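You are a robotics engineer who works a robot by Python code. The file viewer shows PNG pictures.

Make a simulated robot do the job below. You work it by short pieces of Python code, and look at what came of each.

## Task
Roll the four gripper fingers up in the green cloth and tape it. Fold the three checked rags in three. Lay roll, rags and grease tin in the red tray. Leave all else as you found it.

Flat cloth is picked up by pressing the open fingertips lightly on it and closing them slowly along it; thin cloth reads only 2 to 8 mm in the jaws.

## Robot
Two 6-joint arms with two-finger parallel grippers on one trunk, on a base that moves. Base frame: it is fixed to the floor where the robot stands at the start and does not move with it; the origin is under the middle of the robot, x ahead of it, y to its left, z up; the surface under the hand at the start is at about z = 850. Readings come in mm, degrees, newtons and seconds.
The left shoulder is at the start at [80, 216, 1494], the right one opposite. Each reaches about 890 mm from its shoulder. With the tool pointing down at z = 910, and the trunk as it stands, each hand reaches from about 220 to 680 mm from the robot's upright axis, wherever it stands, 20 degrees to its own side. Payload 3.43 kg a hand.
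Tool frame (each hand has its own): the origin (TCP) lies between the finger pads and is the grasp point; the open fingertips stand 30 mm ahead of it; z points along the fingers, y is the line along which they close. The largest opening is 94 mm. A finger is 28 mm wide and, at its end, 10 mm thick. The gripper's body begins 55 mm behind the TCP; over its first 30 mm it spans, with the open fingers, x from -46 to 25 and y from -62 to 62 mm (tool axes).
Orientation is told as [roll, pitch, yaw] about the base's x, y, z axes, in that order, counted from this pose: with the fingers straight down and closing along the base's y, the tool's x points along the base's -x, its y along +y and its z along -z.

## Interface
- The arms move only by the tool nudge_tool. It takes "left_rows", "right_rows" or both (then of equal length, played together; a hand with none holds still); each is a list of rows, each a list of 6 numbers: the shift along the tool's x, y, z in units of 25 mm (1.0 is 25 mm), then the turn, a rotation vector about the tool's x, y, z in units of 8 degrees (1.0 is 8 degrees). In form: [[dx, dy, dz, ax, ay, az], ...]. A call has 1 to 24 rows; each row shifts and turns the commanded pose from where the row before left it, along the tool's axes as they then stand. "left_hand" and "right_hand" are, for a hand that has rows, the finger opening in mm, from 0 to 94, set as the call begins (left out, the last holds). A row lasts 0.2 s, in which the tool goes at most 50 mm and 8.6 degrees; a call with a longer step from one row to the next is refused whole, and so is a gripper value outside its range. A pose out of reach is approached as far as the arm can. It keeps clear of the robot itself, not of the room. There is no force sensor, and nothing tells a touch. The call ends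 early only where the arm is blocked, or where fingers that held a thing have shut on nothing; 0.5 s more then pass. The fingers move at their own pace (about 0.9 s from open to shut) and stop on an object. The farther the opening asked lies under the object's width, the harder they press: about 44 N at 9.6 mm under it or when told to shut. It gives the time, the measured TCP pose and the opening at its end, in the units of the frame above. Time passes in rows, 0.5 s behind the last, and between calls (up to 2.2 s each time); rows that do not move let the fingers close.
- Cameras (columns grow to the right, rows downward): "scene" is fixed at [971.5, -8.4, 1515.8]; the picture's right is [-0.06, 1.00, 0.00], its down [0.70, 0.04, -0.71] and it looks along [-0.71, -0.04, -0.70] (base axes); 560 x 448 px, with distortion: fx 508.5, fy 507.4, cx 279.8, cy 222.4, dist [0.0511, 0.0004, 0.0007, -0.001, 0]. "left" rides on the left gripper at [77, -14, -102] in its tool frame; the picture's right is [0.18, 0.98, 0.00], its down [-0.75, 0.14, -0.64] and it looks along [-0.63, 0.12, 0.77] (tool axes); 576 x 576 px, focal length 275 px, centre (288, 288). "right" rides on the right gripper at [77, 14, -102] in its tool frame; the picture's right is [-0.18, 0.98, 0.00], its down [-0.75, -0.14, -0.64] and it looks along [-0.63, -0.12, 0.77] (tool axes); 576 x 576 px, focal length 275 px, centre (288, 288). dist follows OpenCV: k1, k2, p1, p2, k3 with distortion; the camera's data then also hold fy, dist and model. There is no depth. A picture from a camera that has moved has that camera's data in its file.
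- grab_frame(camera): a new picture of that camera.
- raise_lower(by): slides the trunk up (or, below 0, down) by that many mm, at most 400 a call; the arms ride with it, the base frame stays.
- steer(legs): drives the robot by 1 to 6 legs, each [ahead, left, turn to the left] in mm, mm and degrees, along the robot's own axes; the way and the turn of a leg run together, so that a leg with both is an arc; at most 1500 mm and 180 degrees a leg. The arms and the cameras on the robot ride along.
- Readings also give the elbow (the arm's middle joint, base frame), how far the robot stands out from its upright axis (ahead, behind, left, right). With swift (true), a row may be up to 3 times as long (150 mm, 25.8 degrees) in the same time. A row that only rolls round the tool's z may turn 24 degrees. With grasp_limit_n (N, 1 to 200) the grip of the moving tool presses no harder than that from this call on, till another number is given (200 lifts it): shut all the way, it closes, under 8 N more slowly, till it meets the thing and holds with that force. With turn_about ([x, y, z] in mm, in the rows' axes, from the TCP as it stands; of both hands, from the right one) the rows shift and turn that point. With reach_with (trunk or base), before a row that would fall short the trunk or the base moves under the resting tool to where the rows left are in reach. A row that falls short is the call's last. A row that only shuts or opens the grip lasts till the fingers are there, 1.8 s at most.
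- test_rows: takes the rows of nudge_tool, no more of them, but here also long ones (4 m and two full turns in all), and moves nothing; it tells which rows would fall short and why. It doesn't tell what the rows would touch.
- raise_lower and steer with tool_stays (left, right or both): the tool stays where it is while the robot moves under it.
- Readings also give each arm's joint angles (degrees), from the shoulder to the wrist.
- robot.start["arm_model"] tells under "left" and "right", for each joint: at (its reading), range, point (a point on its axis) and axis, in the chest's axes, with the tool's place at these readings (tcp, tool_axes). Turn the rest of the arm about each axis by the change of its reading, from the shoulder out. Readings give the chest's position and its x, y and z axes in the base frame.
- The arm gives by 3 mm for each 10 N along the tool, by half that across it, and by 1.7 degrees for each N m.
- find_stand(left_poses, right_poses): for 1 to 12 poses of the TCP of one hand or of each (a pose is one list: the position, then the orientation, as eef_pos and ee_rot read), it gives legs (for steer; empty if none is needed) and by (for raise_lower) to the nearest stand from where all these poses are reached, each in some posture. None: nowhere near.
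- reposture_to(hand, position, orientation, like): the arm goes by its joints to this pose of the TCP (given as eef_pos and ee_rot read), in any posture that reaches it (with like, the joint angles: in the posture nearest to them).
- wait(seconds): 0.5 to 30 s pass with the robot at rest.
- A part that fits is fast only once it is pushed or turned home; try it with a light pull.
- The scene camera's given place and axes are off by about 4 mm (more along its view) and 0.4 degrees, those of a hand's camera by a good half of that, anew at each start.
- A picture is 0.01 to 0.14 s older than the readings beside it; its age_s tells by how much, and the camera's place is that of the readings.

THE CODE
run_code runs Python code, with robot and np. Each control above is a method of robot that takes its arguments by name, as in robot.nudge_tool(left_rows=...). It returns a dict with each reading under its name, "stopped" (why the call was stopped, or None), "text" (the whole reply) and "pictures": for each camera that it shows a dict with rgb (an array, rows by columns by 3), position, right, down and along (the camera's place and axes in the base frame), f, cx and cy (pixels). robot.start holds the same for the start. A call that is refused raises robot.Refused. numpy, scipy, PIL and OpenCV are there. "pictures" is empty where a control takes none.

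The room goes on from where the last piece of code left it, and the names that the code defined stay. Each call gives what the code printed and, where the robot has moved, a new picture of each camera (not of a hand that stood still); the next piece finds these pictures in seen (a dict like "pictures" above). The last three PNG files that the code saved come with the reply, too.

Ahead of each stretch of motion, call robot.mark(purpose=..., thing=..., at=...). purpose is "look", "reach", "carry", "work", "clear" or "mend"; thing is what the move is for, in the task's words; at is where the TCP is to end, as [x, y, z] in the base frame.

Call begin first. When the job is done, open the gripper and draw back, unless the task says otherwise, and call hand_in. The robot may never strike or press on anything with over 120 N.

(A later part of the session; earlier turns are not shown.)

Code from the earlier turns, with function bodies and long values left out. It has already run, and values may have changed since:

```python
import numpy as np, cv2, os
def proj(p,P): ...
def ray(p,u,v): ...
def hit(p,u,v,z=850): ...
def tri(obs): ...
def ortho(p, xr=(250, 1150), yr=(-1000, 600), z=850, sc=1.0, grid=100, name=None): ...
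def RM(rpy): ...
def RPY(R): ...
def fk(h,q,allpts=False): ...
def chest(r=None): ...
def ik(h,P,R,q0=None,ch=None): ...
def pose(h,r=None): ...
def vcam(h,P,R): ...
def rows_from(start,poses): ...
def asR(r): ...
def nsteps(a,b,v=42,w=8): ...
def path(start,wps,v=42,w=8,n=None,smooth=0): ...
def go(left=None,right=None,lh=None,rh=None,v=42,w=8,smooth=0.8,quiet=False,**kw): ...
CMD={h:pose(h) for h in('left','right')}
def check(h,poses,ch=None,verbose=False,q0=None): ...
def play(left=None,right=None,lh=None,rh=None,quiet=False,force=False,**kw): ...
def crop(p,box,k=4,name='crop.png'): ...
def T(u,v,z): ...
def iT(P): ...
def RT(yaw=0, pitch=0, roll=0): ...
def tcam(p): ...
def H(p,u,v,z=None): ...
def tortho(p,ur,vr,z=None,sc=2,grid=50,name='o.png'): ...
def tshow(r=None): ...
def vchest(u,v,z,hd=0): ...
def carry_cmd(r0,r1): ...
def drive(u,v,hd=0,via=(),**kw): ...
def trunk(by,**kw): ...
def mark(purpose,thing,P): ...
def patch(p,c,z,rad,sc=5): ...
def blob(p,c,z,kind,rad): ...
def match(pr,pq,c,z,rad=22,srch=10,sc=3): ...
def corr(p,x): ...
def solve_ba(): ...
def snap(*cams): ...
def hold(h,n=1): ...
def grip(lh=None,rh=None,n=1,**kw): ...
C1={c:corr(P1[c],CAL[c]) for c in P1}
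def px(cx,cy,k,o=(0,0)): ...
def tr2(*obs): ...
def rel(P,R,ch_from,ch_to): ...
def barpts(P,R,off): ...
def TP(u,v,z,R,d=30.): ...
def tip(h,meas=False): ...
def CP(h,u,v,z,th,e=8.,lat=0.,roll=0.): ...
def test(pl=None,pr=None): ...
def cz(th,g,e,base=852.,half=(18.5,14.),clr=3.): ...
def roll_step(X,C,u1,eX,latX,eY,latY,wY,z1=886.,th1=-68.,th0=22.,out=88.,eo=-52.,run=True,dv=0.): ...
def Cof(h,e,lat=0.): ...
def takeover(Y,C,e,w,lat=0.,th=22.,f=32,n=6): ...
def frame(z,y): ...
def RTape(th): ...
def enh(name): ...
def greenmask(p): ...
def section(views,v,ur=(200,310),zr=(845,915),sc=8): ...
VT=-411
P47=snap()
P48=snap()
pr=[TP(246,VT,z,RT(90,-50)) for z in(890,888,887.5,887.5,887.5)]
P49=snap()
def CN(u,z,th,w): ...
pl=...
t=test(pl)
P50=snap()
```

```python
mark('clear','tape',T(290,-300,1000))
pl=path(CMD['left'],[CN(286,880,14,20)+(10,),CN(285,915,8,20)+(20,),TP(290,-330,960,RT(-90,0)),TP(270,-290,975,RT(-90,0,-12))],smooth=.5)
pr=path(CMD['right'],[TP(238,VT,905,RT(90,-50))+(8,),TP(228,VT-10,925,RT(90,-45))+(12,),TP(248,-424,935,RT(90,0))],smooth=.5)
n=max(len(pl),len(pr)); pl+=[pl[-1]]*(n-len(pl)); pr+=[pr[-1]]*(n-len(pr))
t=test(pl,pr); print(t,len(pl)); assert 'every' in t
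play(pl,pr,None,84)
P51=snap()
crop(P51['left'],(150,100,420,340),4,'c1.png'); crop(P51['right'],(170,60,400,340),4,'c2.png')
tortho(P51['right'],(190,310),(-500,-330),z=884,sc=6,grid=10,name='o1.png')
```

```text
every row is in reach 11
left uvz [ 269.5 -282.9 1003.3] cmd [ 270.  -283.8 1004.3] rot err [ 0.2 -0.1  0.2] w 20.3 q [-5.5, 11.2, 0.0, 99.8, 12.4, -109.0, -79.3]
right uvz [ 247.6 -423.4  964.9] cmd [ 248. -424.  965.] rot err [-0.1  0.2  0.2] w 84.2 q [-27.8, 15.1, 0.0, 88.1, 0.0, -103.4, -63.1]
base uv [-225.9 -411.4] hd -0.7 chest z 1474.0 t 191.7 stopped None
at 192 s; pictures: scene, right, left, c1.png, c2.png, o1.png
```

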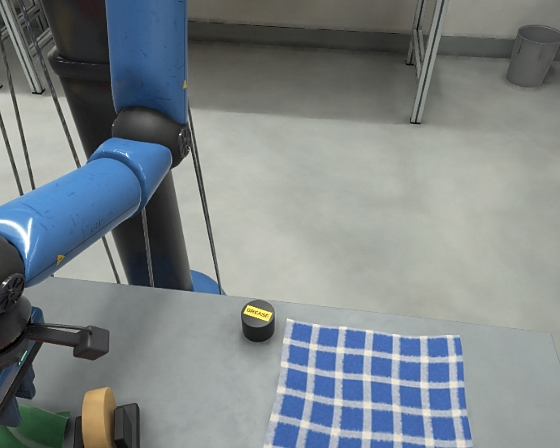

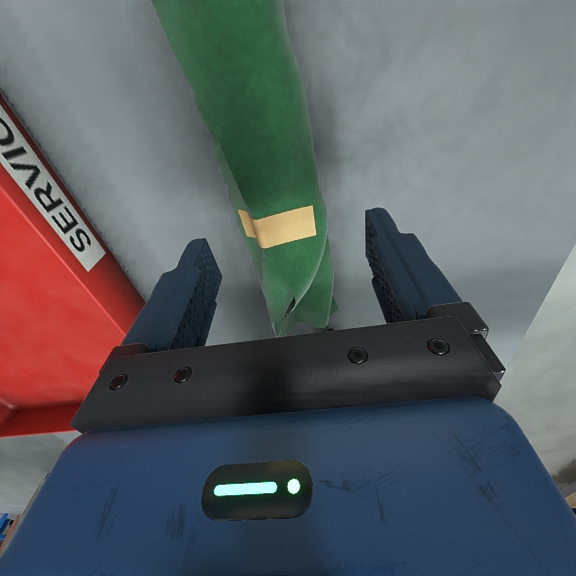

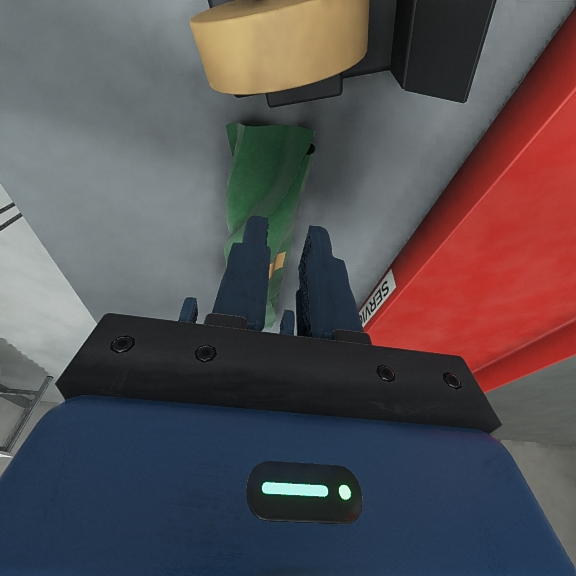

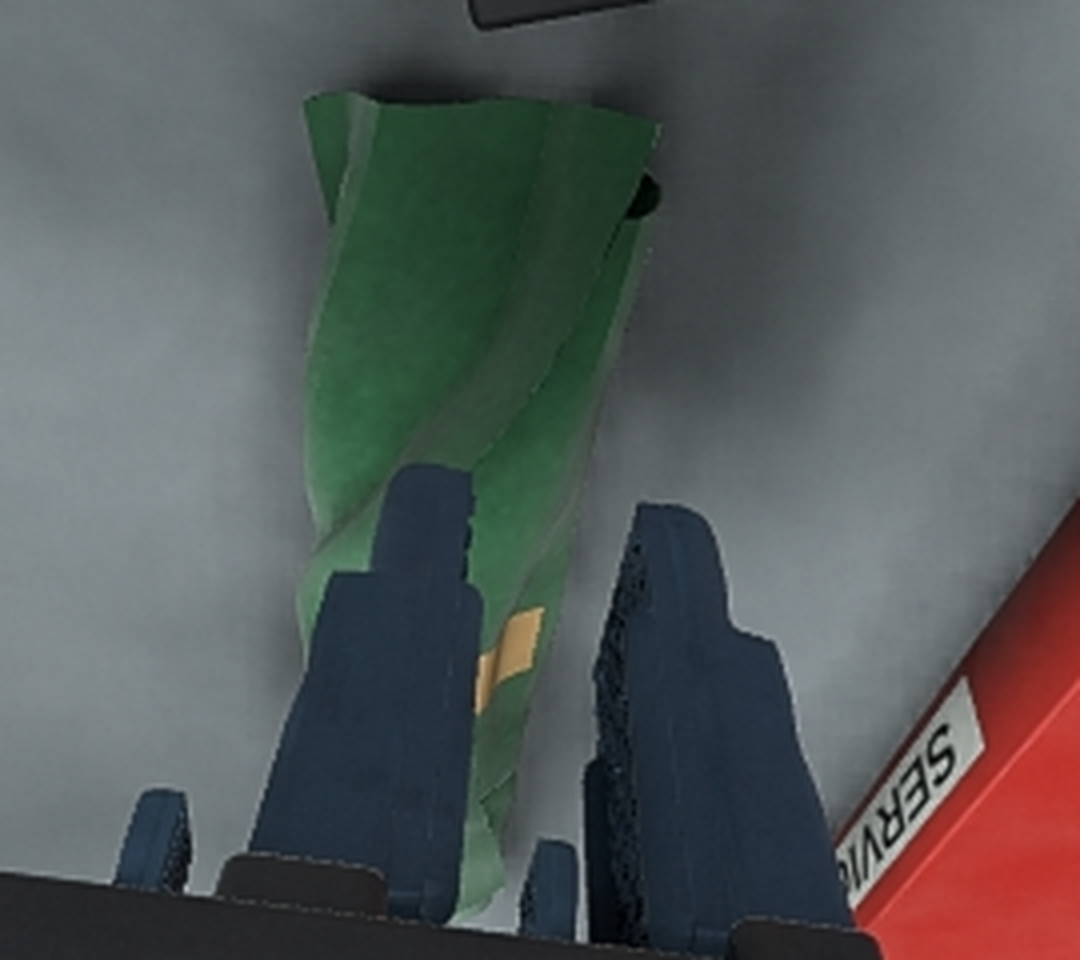

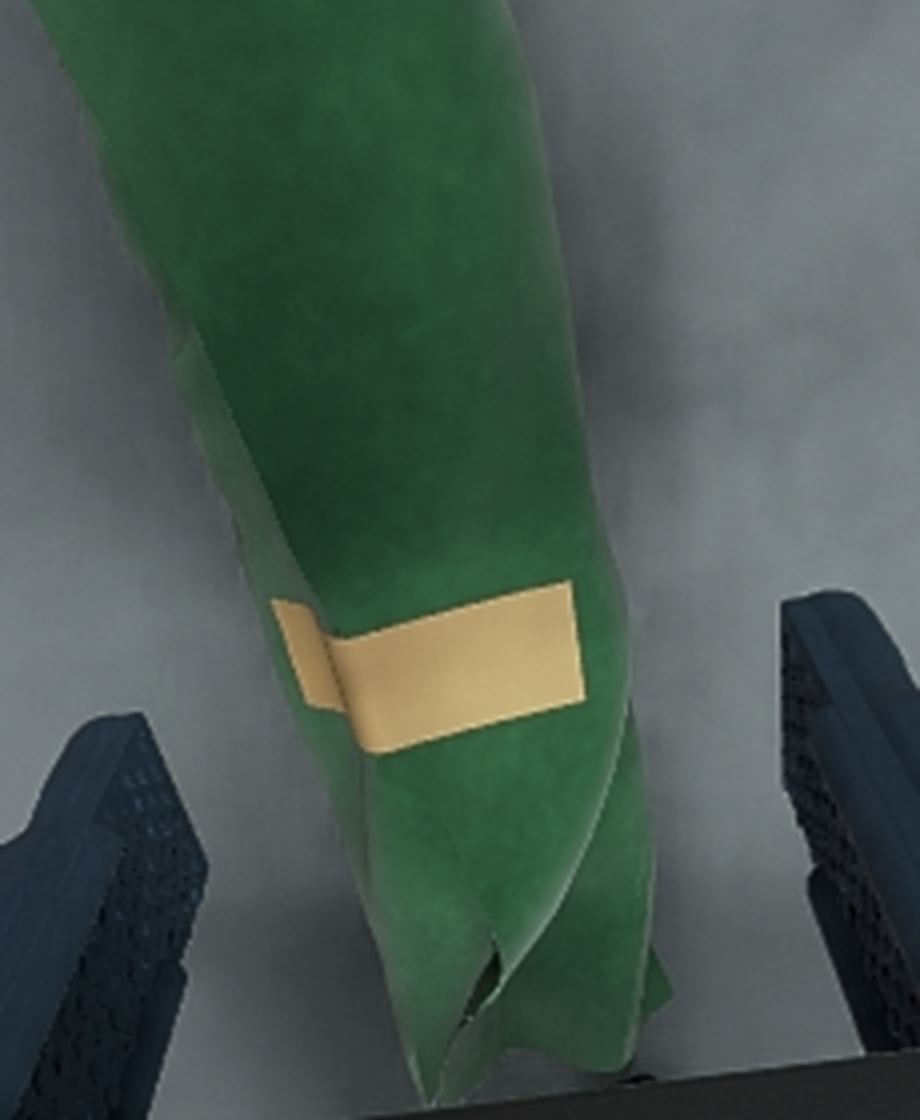

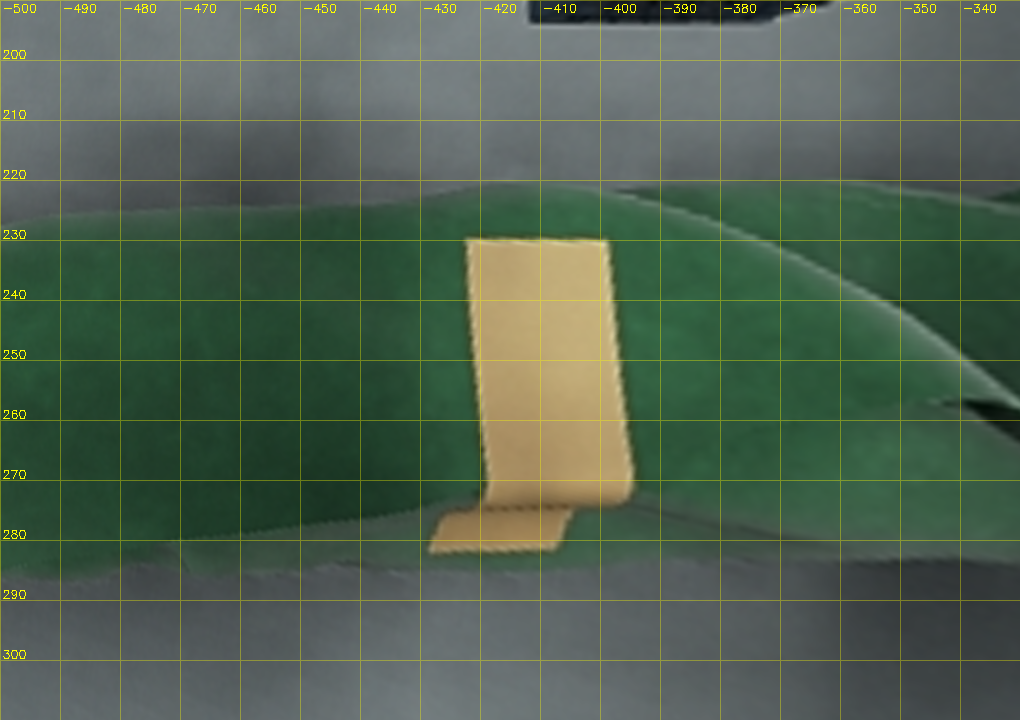

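```python
mark('work','tape',TP(250,-421,856,RT(90))[0])
go(right=[TP(252,-421,895,RT(90))+(22,),TP(252,-421,856,RT(90))+(14,)],quiet=True)
play(None,[TP(251,-421,856,RT(90))]+[TP(250.5,-421,856,RT(90))]*9,None,0,grasp_limit_n=28)
P52=snap()
crop(P52['right'],(170,60,400,340),4,'c2.png'); crop(P52['left'],(150,100,420,340),4,'c1.png')
```

```text
left uvz [ 268.6 -283.5 1003.7] cmd [ 270.  -283.8 1004.3] rot err [ 0.2 -0.2  0.2] w 20.3 q [-5.5, 11.2, 0.0, 99.7, 12.4, -109.0, -79.3]
right uvz [ 249.9 -421.3  888.1] cmd [ 250.5 -421.   886. ] rot err [ 0.1 -0.2  0.2] w 38.7 q [-28.0, 15.6, 0.0, 73.5, 0.0, -88.8, -63.0]
base uv [-226.  -411.5] hd -0.7 chest z 1474.0 t 195.8 stopped None
at 197 s; pictures: scene, right, c2.png, c1.png
```

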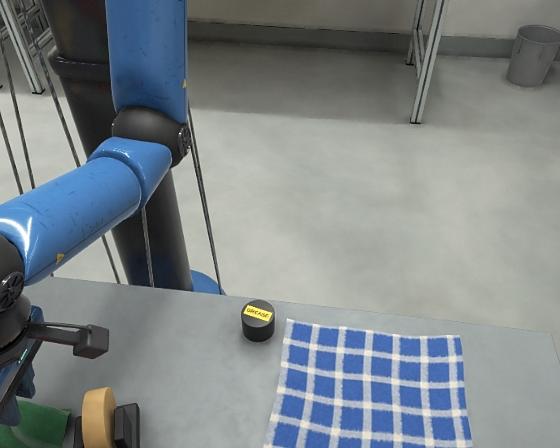

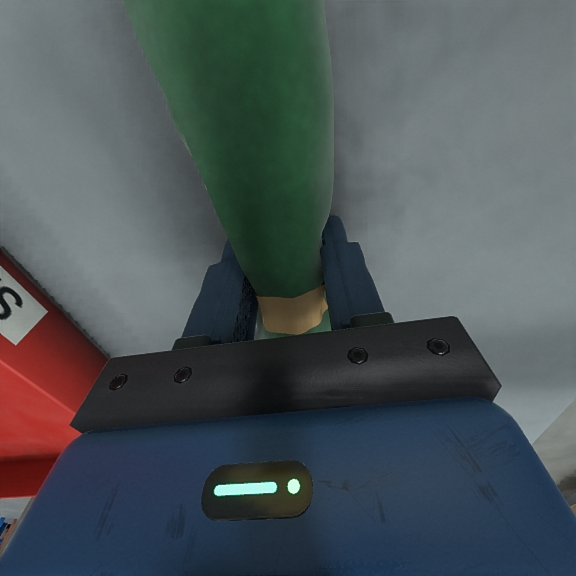

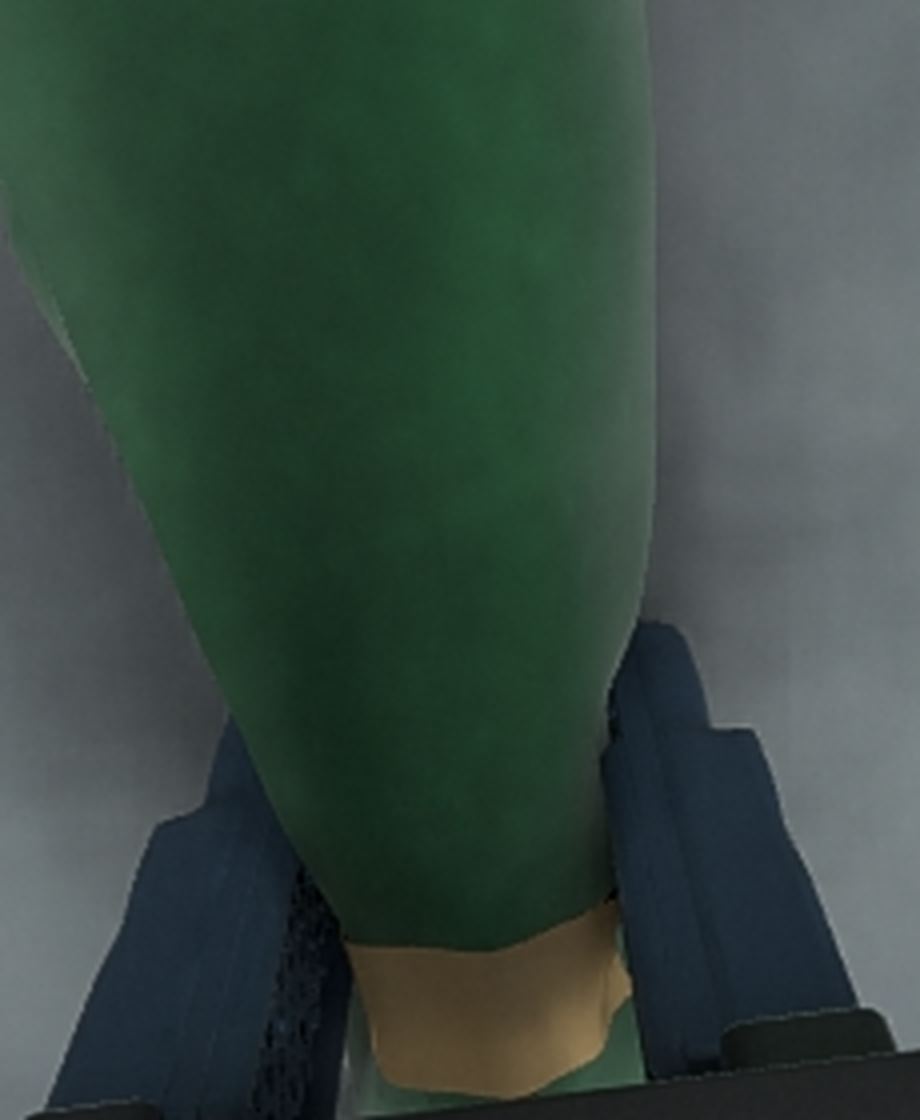

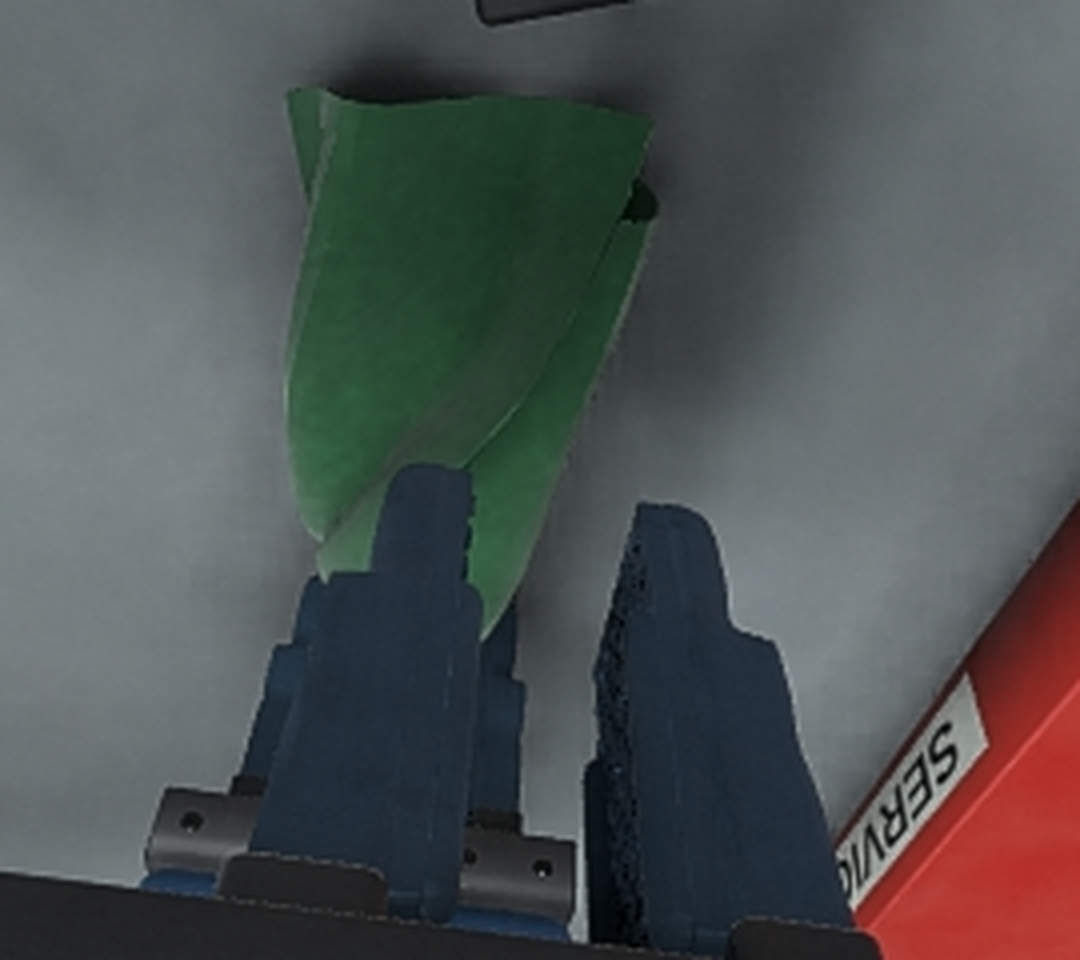

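```python
mark('carry','roll',TP(215,-715,858,RT(0))[0])
go(right=[TP(250,-428,880,RT(90))+(14,),TP(238,-520,890,RT(68)),TP(215,-712,886,RT(0)),TP(215,-715,859,RT(0))+(10,)],w=7,smooth=.6)
P53=snap()
```

```text
left uvz [ 268.3 -282.9 1003.9] cmd [ 270.  -283.8 1004.3] rot err [ 0.2 -0.2  0.2] w 20.3 q [-5.5, 11.2, 0.0, 99.7, 12.4, -108.9, -79.3]
right uvz [ 214.2 -715.4  893.2] cmd [ 215. -715.  889.] rot err [-0.2 -0.3 -0. ] w 38.2 q [12.8, 3.0, 0.0, 90.7, -0.1, -93.4, -13.5]
base uv [-226.  -411.5] hd -0.7 chest z 1474.2 t 201.8 stopped None
at 203 s; pictures: scene, right
```

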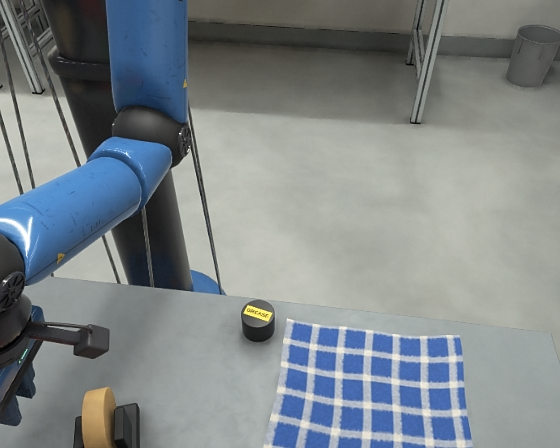

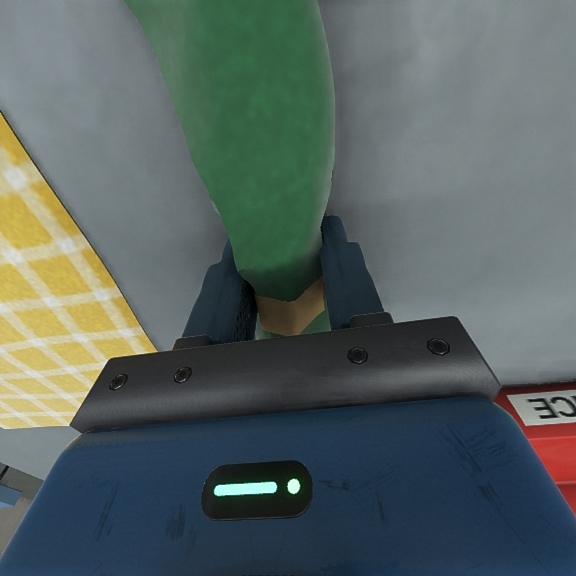

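```python
tortho(P51['scene'],(10,230),(-110,270),z=852,sc=3,grid=20,name='o1.png')
tortho(C1['left'],(230,450),(-60,280),z=852,sc=3,grid=20,name='o2.png')
for st in[(-250,112,1420),(-240,112,1420),(-240,112,1440),(-260,112,1400)]:
    ch=vchest(*st); print(st)
    for P in[TP(58,217,851,RT(-45)),TP(160,217,965,RT(0,-8)),TP(265,217,856,RT(45)),TP(390,217,851,RT(45)),TP(290,217,965,RT(0,-8))]: print('  ',ik('left',*P,ch=ch))
```

```text
(-250, 112, 1420)
   (array([ -26.2,  -16.6,    0. ,  117.5,    0. , -100.9,  -18.8]), 0.0)
   (array([ -20.6,   -1.6,    0. ,  124.3,   -3.1, -115. ,   19.1]), 0.7)
   (array([-14.4,  14.5,   0. ,  84.3,   0. , -98.9,  59.4]), 0.0)
   (array([-11.2,  39.2,   0. ,  43.5,  -0. , -82.7,  56.2]), 0.0)
   (array([ -14.6,   16.8,    0. ,  100.7,   -2.1, -109.7,   13.8]), 0.0)
(-240, 112, 1420)
   (array([ -27.2,  -18. ,    0. ,  118.6,    0. , -100.6,  -17.8]), 0.0)
   (array([ -21.3,   -3.1,    0. ,  125.8,   -3.2, -115. ,   19.7]), 1.1)
   (array([-14.7,  13. ,   0. ,  86.5,   0. , -99.5,  59.7]), 0.0)
   (array([-11.4,  36.5,   0. ,  48.4,  -0. , -84.9,  56.4]), 0.0)
   (array([ -15. ,   15.4,    0. ,  102.8,   -2.2, -110.4,   14. ]), 0.0)
(-240, 112, 1440)
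   (array([-27.2, -18.1,   0. , 115.1,   0. , -97. , -17.8]), 0.0)
   (array([ -21.3,   -4.3,    0. ,  123.3,   -3.1, -111.5,   19.9]), 0.0)
   (array([-14.7,  12.9,   0. ,  83. ,   0. , -95.9,  59.7]), 0.0)
   (array([-11.4,  37.9,   0. ,  42.1,  -0. , -80.1,  56.4]), 0.0)
   (array([ -15. ,   14.3,    0. ,  100.5,   -2.2, -107.1,   14.2]), 0.0)
(-260, 112, 1400)
   (array([ -25.2,  -14.7,    0. ,  119.6,    0. , -104.9,  -19.8]), 0.0)
   (array([ -20. ,   -0.4,    0. ,  125.6,   -3.1, -115. ,   18.4]), 11.0)
   (array([ -14.1,   16.4,    0. ,   85.3,   -0. , -101.7,   59.1]), 0.0)
   (array([-11. ,  40.8,   0. ,  44.3,  -0. , -85.1,  56. ]), 0.0)
   (array([ -14.3,   19.4,    0. ,  100.7,   -2.1, -112.3,   13.3]), 0.0)
at 203 s; pictures: o1.png, o2.png
```

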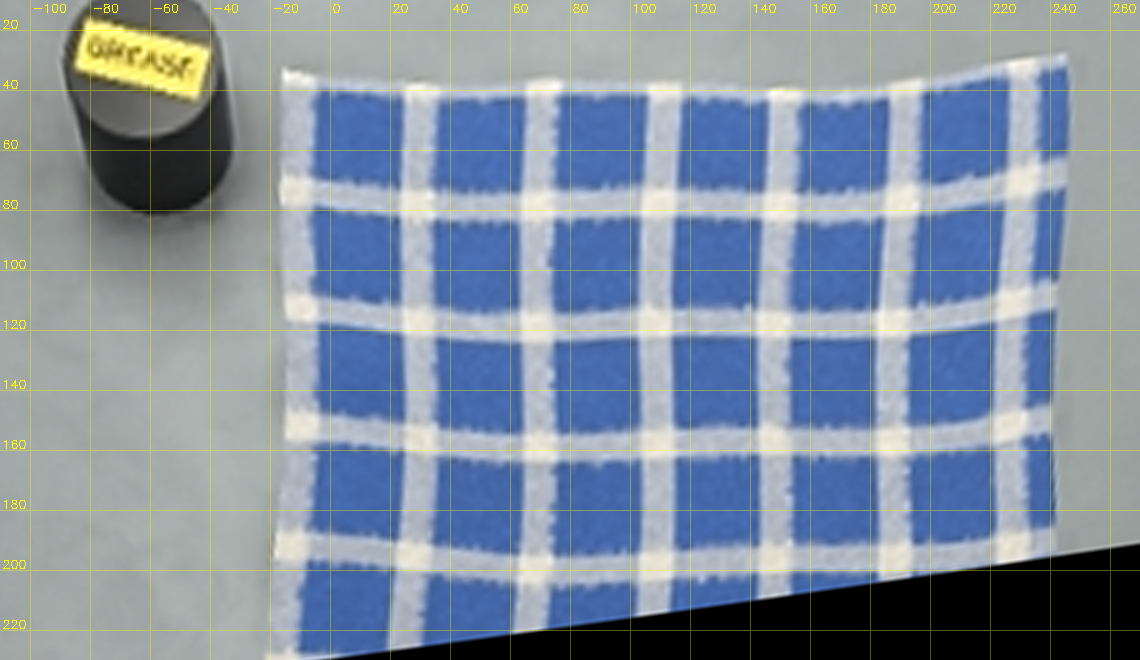

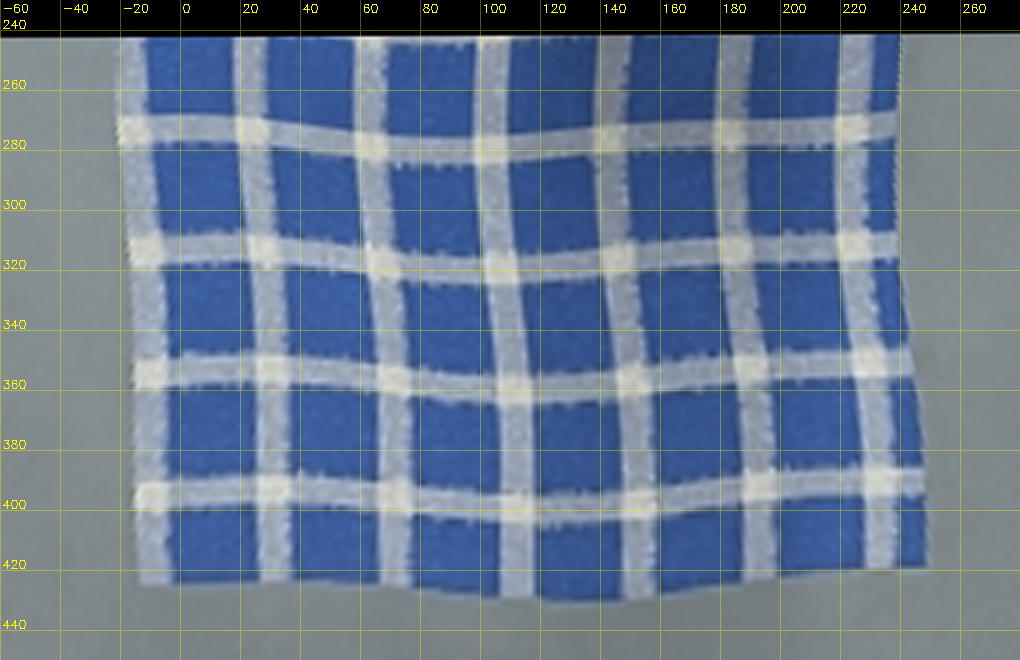

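```python
S=snap('scene','left','right')
from PIL import Image
for k in S: Image.fromarray(S[k]['rgb']).save(f's_{k}.png')
print(S.keys())
```

```text
dict_keys(['scene', 'left', 'right'])
at 207 s; pictures: s_scene.png, s_left.png, s_right.png
```

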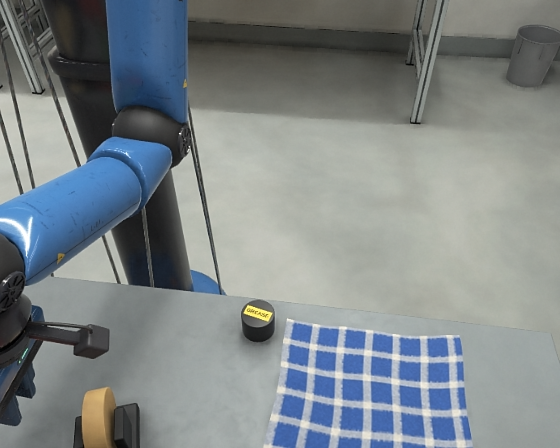

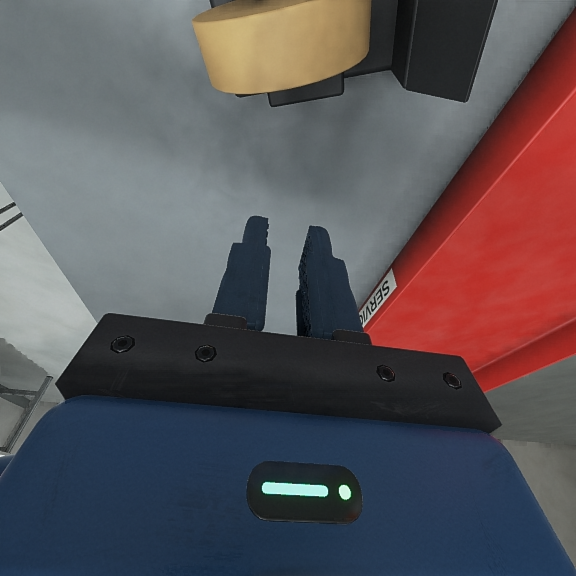

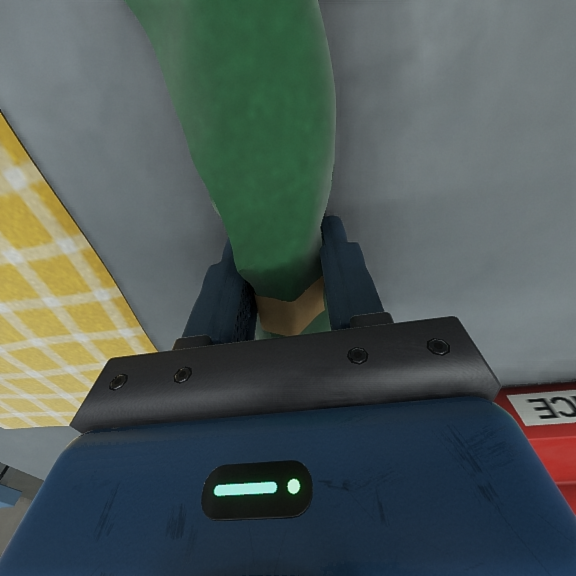

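```python
R=RT(0)
end=TP(225,-715,1000,RT(0,-8))
mark('clear','taped roll',end[0])
pr=hold('right',0)+[TP(215,-715,861,R),TP(215,-715,863,R),TP(215,-715,864,R),TP(215,-715,866,R)]
pr+=path(pr[-1],[TP(215,-715,915,R),end],v=35,smooth=0.8)
print(test(None,pr))
play(None,pr,rh=76)
P54=snap('right','left')
Image.fromarray(P54['right']['rgb']).save('a.png')
tortho(P54['right'],(0,450),(-900,-550),z=880,name='o.png')
```

```text
every row is in reach
left uvz [ 268.9 -283.3 1003.7] cmd [ 270.  -283.8 1004.3] rot err [ 0.2 -0.1  0.2] w 20.3 q [-5.5, 11.2, 0.0, 99.7, 12.4, -109.0, -79.3]
right uvz [ 219.9 -715.  1030.2] cmd [ 220.8 -715.  1029.7] rot err [-0.3  0.   0.1] w 76.2 q [13.4, 3.1, 0.0, 115.4, 1.8, -110.7, -13.4]
base uv [-226.  -411.5] hd -0.7 chest z 1474.0 t 209.5 stopped None
at 209 s; pictures: scene, right, a.png, o.png
```

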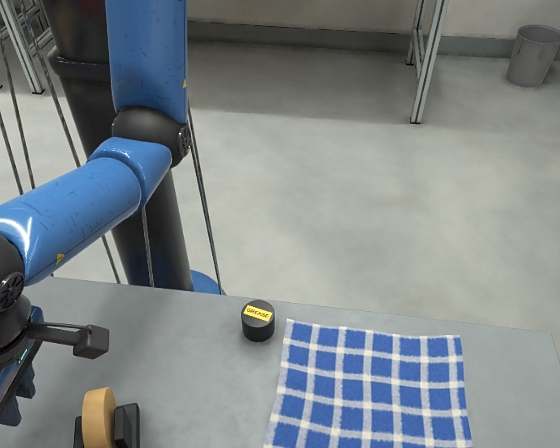

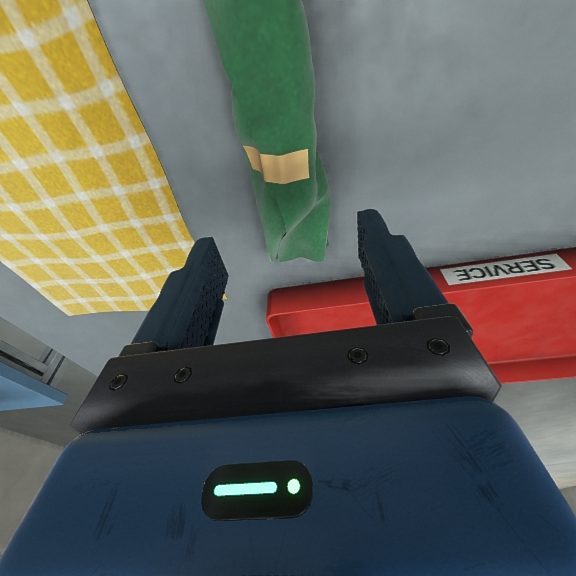

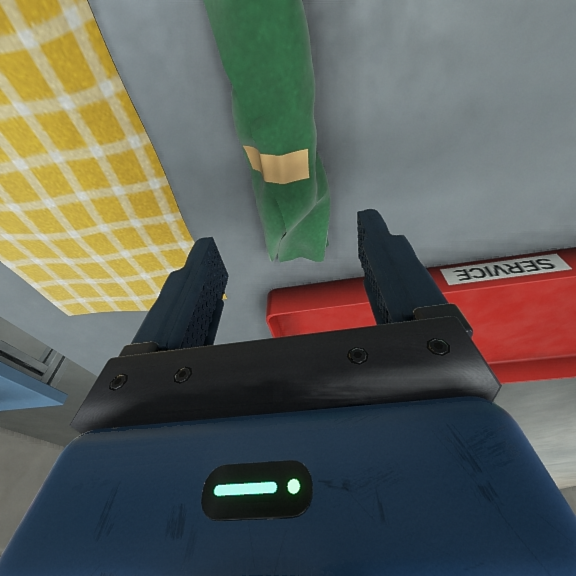

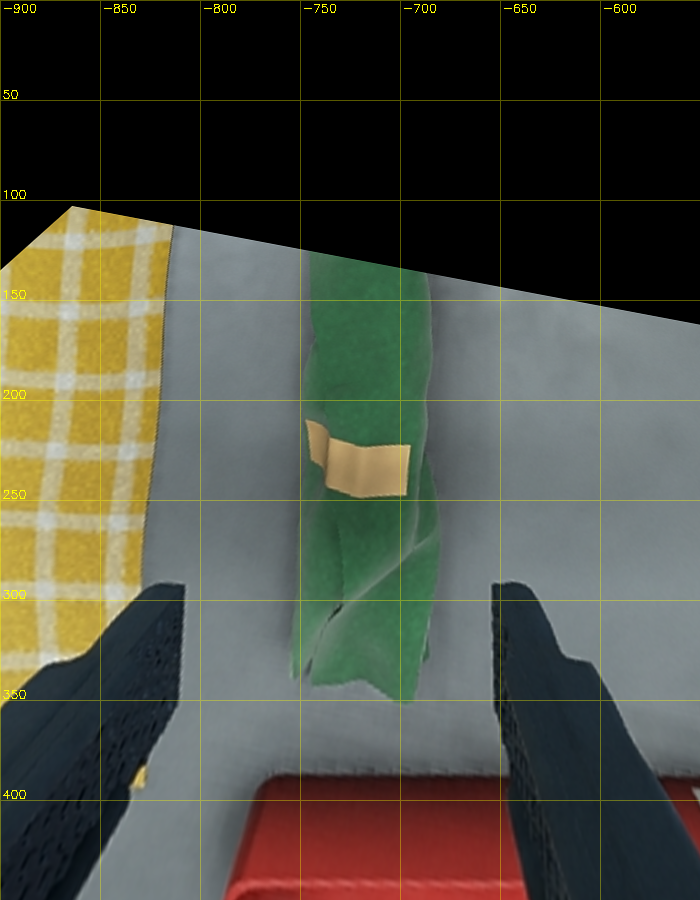

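```python
crop(P54['right'],(200,90,380,280),5,'a.png'); enh('a.png')
S=snap('scene')
tortho(S['scene'],(-20,300),(-150,320),sc=2,name='o.png')
```

```text
at 209 s; pictures: a.png, o.png
```

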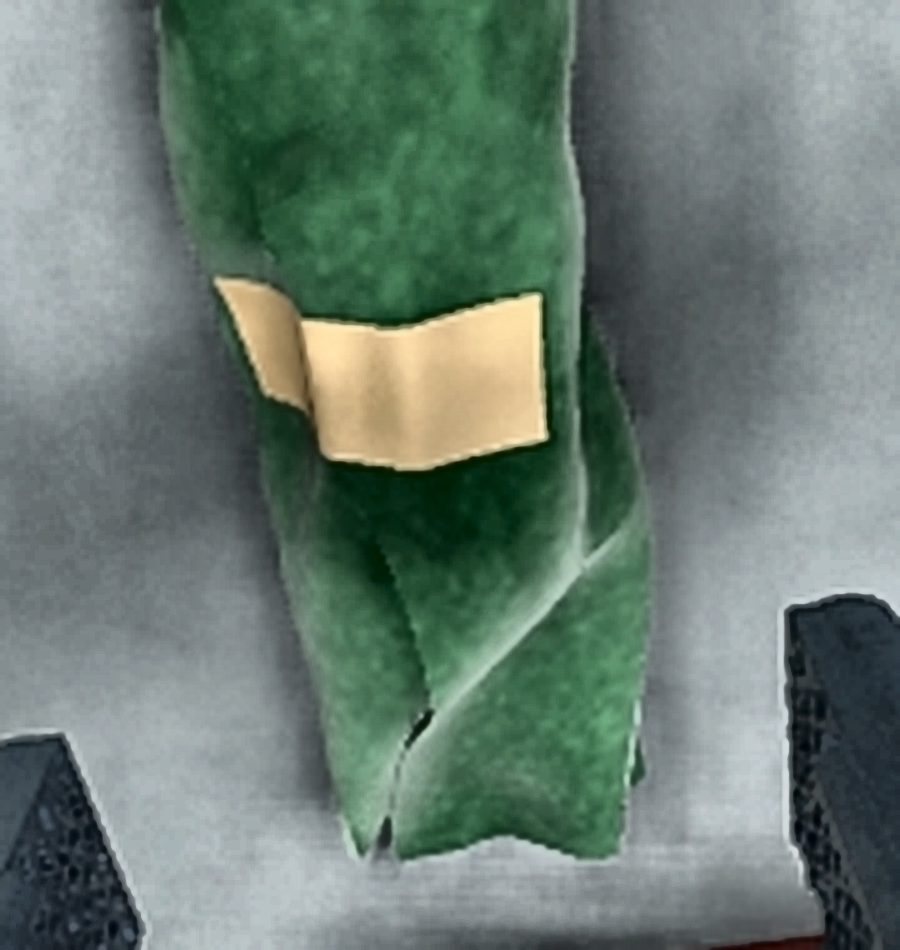

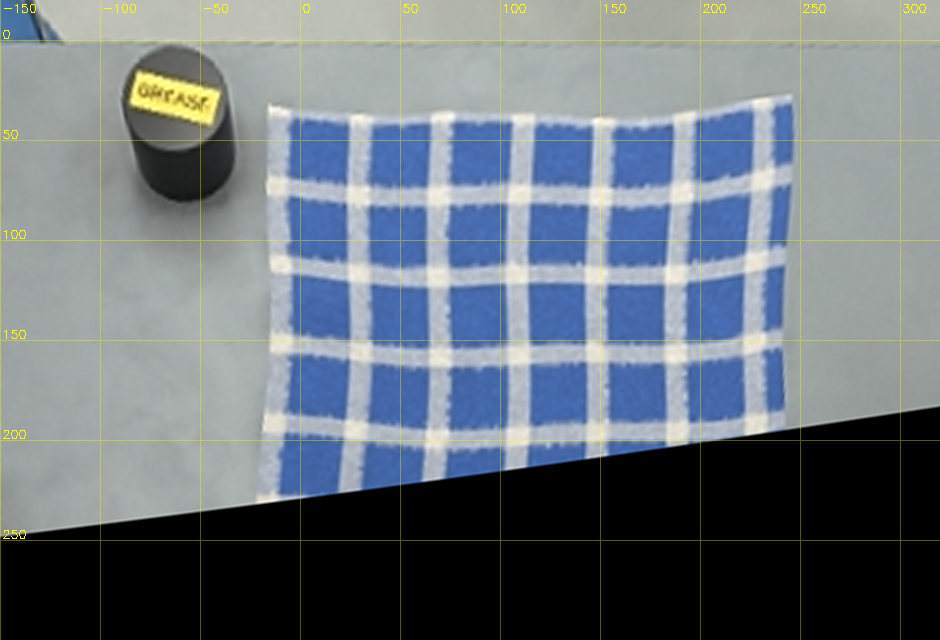

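```python
def zfold(uc,ue,vv,yaw,pe=-40,ztip=850.3,lh=17,n=12,zend=868,k=0.92,vend=None,u0=None):
    """tips path: from the closed pinch to the end; uc = crease's place on the flat rag, ue = near edge"""
    um=(uc+ue)/2; u0=uc-15 if u0 is None else u0
    u1=ue+lh*np.sin(np.radians(-pe))+2
    vend=vv if vend is None else vend
    out=[]
    for t in np.linspace(0,1,n+1)[1:]:
        s=t
        a=np.pi*s
        u=(u0+u1)/2+(u0-u1)/2*np.cos(a)
        z=ztip+(zend-ztip)*s+(k*((uc-ue)/2-lh)-(zend-ztip)/2)*np.sin(a)
        out.append(TP(u,vv+(vend-vv)*s,z,RT(yaw,pe*min(1,s*1.15))))
    return out
ch0=chest()
for bu,cz in[(-290,1474),(-310,1474),(-330,1440),(-350,1400)]:
    ch=vchest(bu,115,cz)
    res=[]
    PP={}
    for h,vv,yaw in(('left',205,-90),('right',25,90)):
        ps=[TP(293,vv,1000,RT(yaw,-12)),TP(293,vv,900,RT(yaw)),TP(293,vv,850,RT(yaw))]+zfold(293,33,vv,yaw)
        ps.append((ps[-1][0]-ps[-1][1][:,2]*50,ps[-1][1]))
        res.append(check(h,ps,ch)[:2]); PP[h]=[rel(P,R,ch,ch0) for P,R in ps]
    print(bu,cz,res)
    print(test(PP['left'],PP['right']))
```

```text
-290 1474 [(0, np.float64(14.9)), (0, np.float64(14.9))]
every row is in reach
-310 1474 [(0, np.float64(16.6)), (0, np.float64(16.6))]
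every row is in reach
-330 1440 [(0, np.float64(13.1)), (0, np.float64(13.1))]
every row is in reach
-350 1400 [(0, np.float64(9.2)), (0, np.float64(9.2))]
every row is in reach
at 209 s; pictures: scene
```

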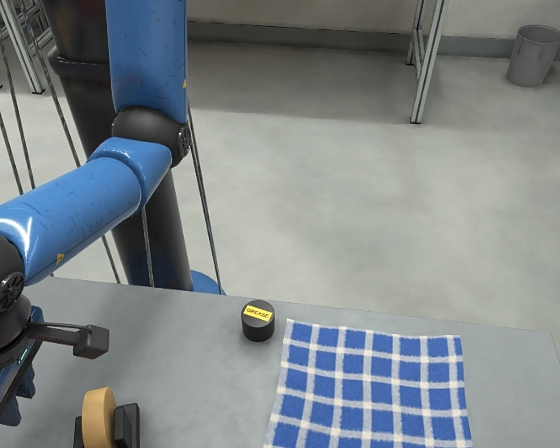

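```python
ch0=chest(); ch=vchest(-290,115,1474)
L=TP(285,205,1000,RT(-90,-10)); Rr=TP(285,25,1000,RT(90,-10))
mark('reach','blue checked rag',TP(293,205,850,RT(-90))[0])
l=rel(*L,ch,ch0); r=rel(*Rr,ch,ch0)
pl=path(CMD['left'],[l],n=12); pr=path(CMD['right'],[r],n=12)
print(test(pl,pr))
play(pl,pr,lh=38,rh=38,grasp_limit_n=20)
drive(-290,115,0)
P55=snap()
tortho(P55['left'],(0,700),(-120,380),sc=1.6,name='o1.png')
tortho(P55['right'],(0,700),(-120,380),sc=1.6,name='o2.png')
```

```text
every row is in reach
left uvz [ 338.6 -327.7 1029.4] cmd [ 339.4 -328.1 1029.5] rot err [-0.3 -0.1 -0.1] w 38.4 q [-15.4, 20.0, 0.0, 92.1, -2.5, -102.3, -75.4]
right uvz [ 335.6 -508.1 1029.6] cmd [ 337.1 -508.1 1029.6] rot err [-0.2  0.1  0. ] w 37.1 q [-15.7, 20.1, 0.0, 92.0, -2.9, -102.6, -75.2]
base uv [-226.  -411.5] hd -0.7 chest z 1474.0 t 212.7 stopped None
[[-67.21516507333973, 526.0536422904331, 0.6999999999999993]]
left uvz [ 271.1  211.1 1029.1] cmd [ 271.9  210.7 1029.4] rot err [-0.3 -0.  -0.1] w 38.4 q [-15.4, 20.0, 0.0, 92.1, -2.4, -102.3, -75.4]
right uvz [ 271.7   30.5 1029.2] cmd [ 273.2   30.7 1029.2] rot err [-0.2  0.1 -0. ] w 37.1 q [-15.7, 20.1, 0.0, 92.0, -2.9, -102.6, -75.2]
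base uv [-295.   121.2] hd 0.6 chest z 1474.0 t 216.5 stopped None
at 216 s; pictures: scene, right, left, o1.png, o2.png
```

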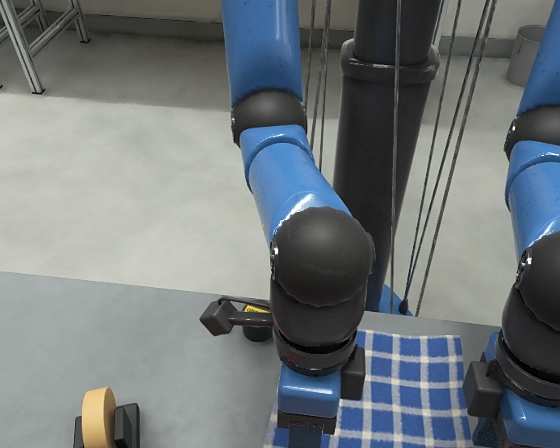

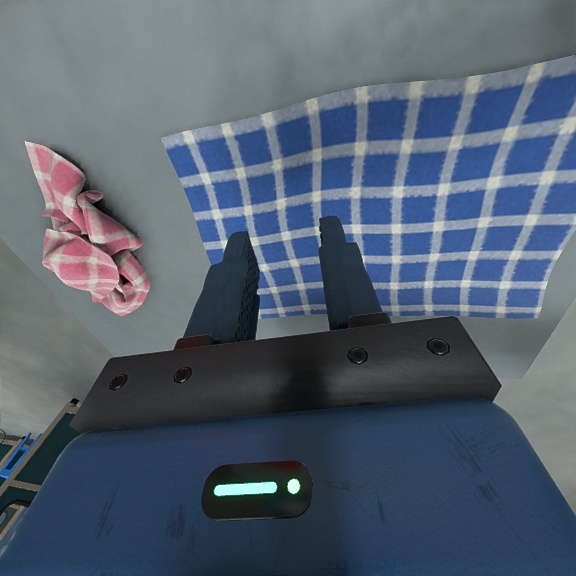

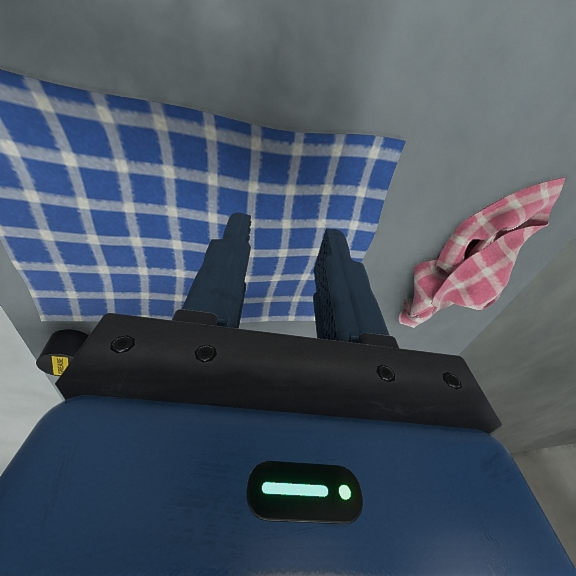

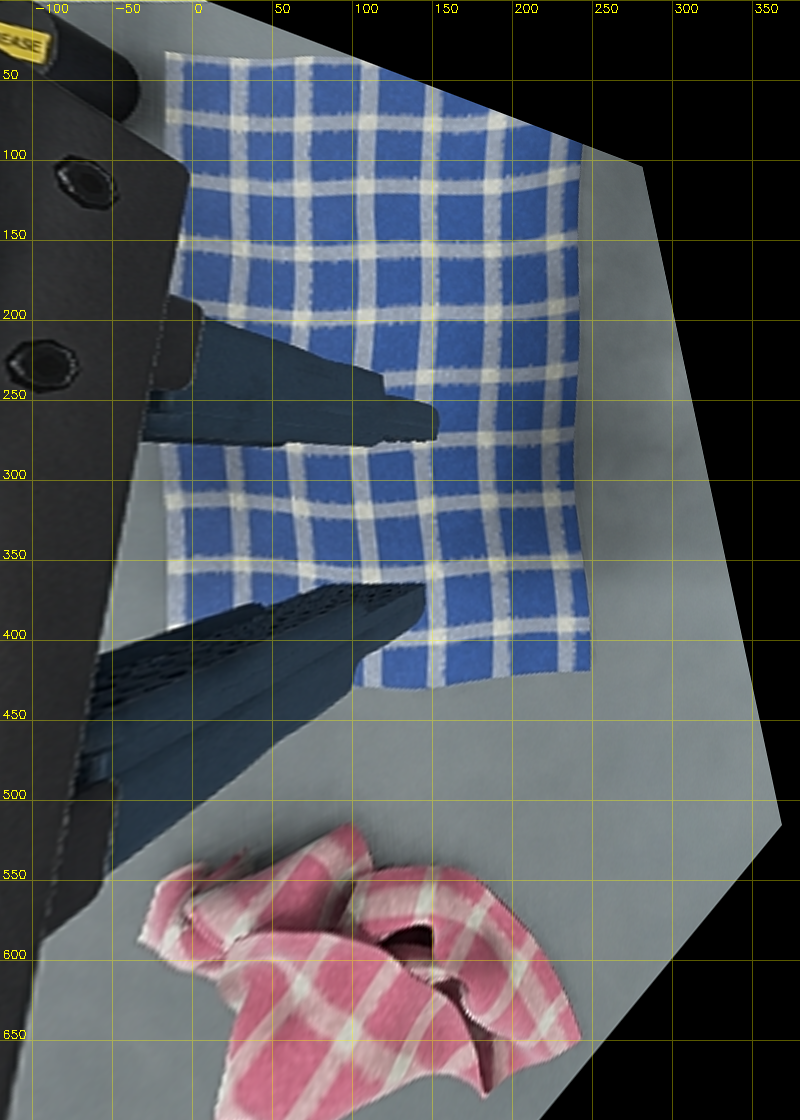

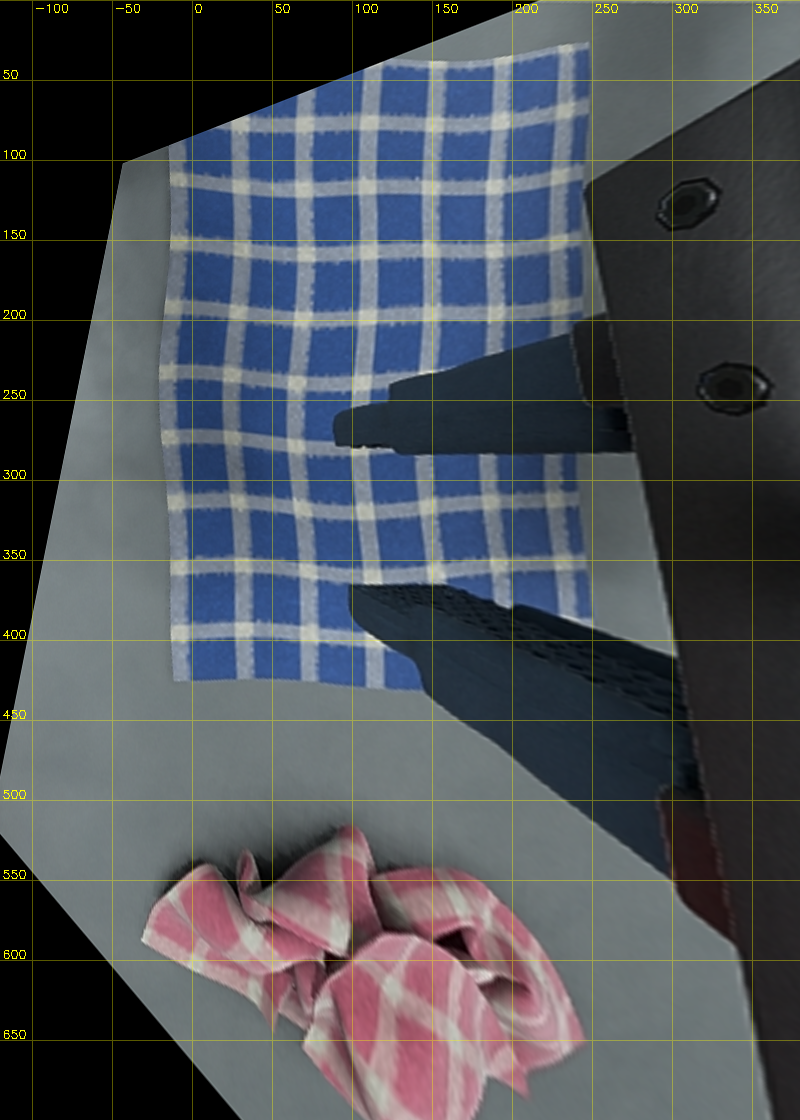

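```python
def pinch2(Lp,Rp,dirL,dirR,op=38,n=8,z=850.3):
    """Lp=(u,v,R): go down and close while the hand shifts by dir so that one fingertip stays"""
    out={}
    for h,p,d in(('left',Lp,dirL),('right',Rp,dirR)):
        if p is None: out[h]=None; continue
        u,v,R=p; d=np.array(d,float); s=(op-7)/2
        prof=np.clip((np.arange(1,n+1)-0.3)/6.0,0,1)
        out[h]=[TP(u+d[0]*s*k,v+d[1]*s*k,z,R) for k in prof]
    return out
mark('reach','blue checked rag',TP(293,205,850,RT(-90))[0])
go(left=[TP(293,205,890,RT(-90)),(*TP(293,205,858,RT(-90)),20),(*TP(293,205,850.3,RT(-90)),6)],
   right=[TP(296,25,890,RT(90)),(*TP(296,25,858,RT(90)),20),(*TP(296,25,850.3,RT(90)),6)],smooth=0.4)
o=pinch2((293,205,RT(-90)),(296,25,RT(90)),(-1,0),(-1,0),n=9)
play(o['left'],o['right'],lh=0,rh=0,grasp_limit_n=20)
```

```text
left uvz [291.9 205.6 881.6] cmd [293.  205.  880.3] rot err [-0.3 -0.3 -0.2] w 38.4 q [-14.5, 31.1, 0.0, 48.0, 0.2, -78.8, -76.1]
right uvz [294.   25.8 881.4] cmd [296.   25.  880.3] rot err [-0.1  0.   0.1] w 37.1 q [-13.2, 30.7, 0.0, 48.6, -0.1, -79.3, -76.4]
base uv [-295.1  121.4] hd 0.6 chest z 1474.0 t 218.7 stopped None
left uvz [276.1 205.5 881.5] cmd [277.5 205.  880.3] rot err [-0.  -0.2 -0.3] w 2.0 q [-15.0, 27.4, 0.0, 54.2, 0.0, -81.4, -75.7]
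right uvz [278.5  25.8 881.4] cmd [280.5  25.  880.3] rot err [-0.  -0.1  0.1] w 2.0 q [-13.6, 27.0, 0.0, 54.8, 0.0, -81.7, -76.0]
base uv [-295.1  121.4] hd 0.6 chest z 1474.0 t 220.9 stopped None
at 221 s; pictures: scene, right, left
```

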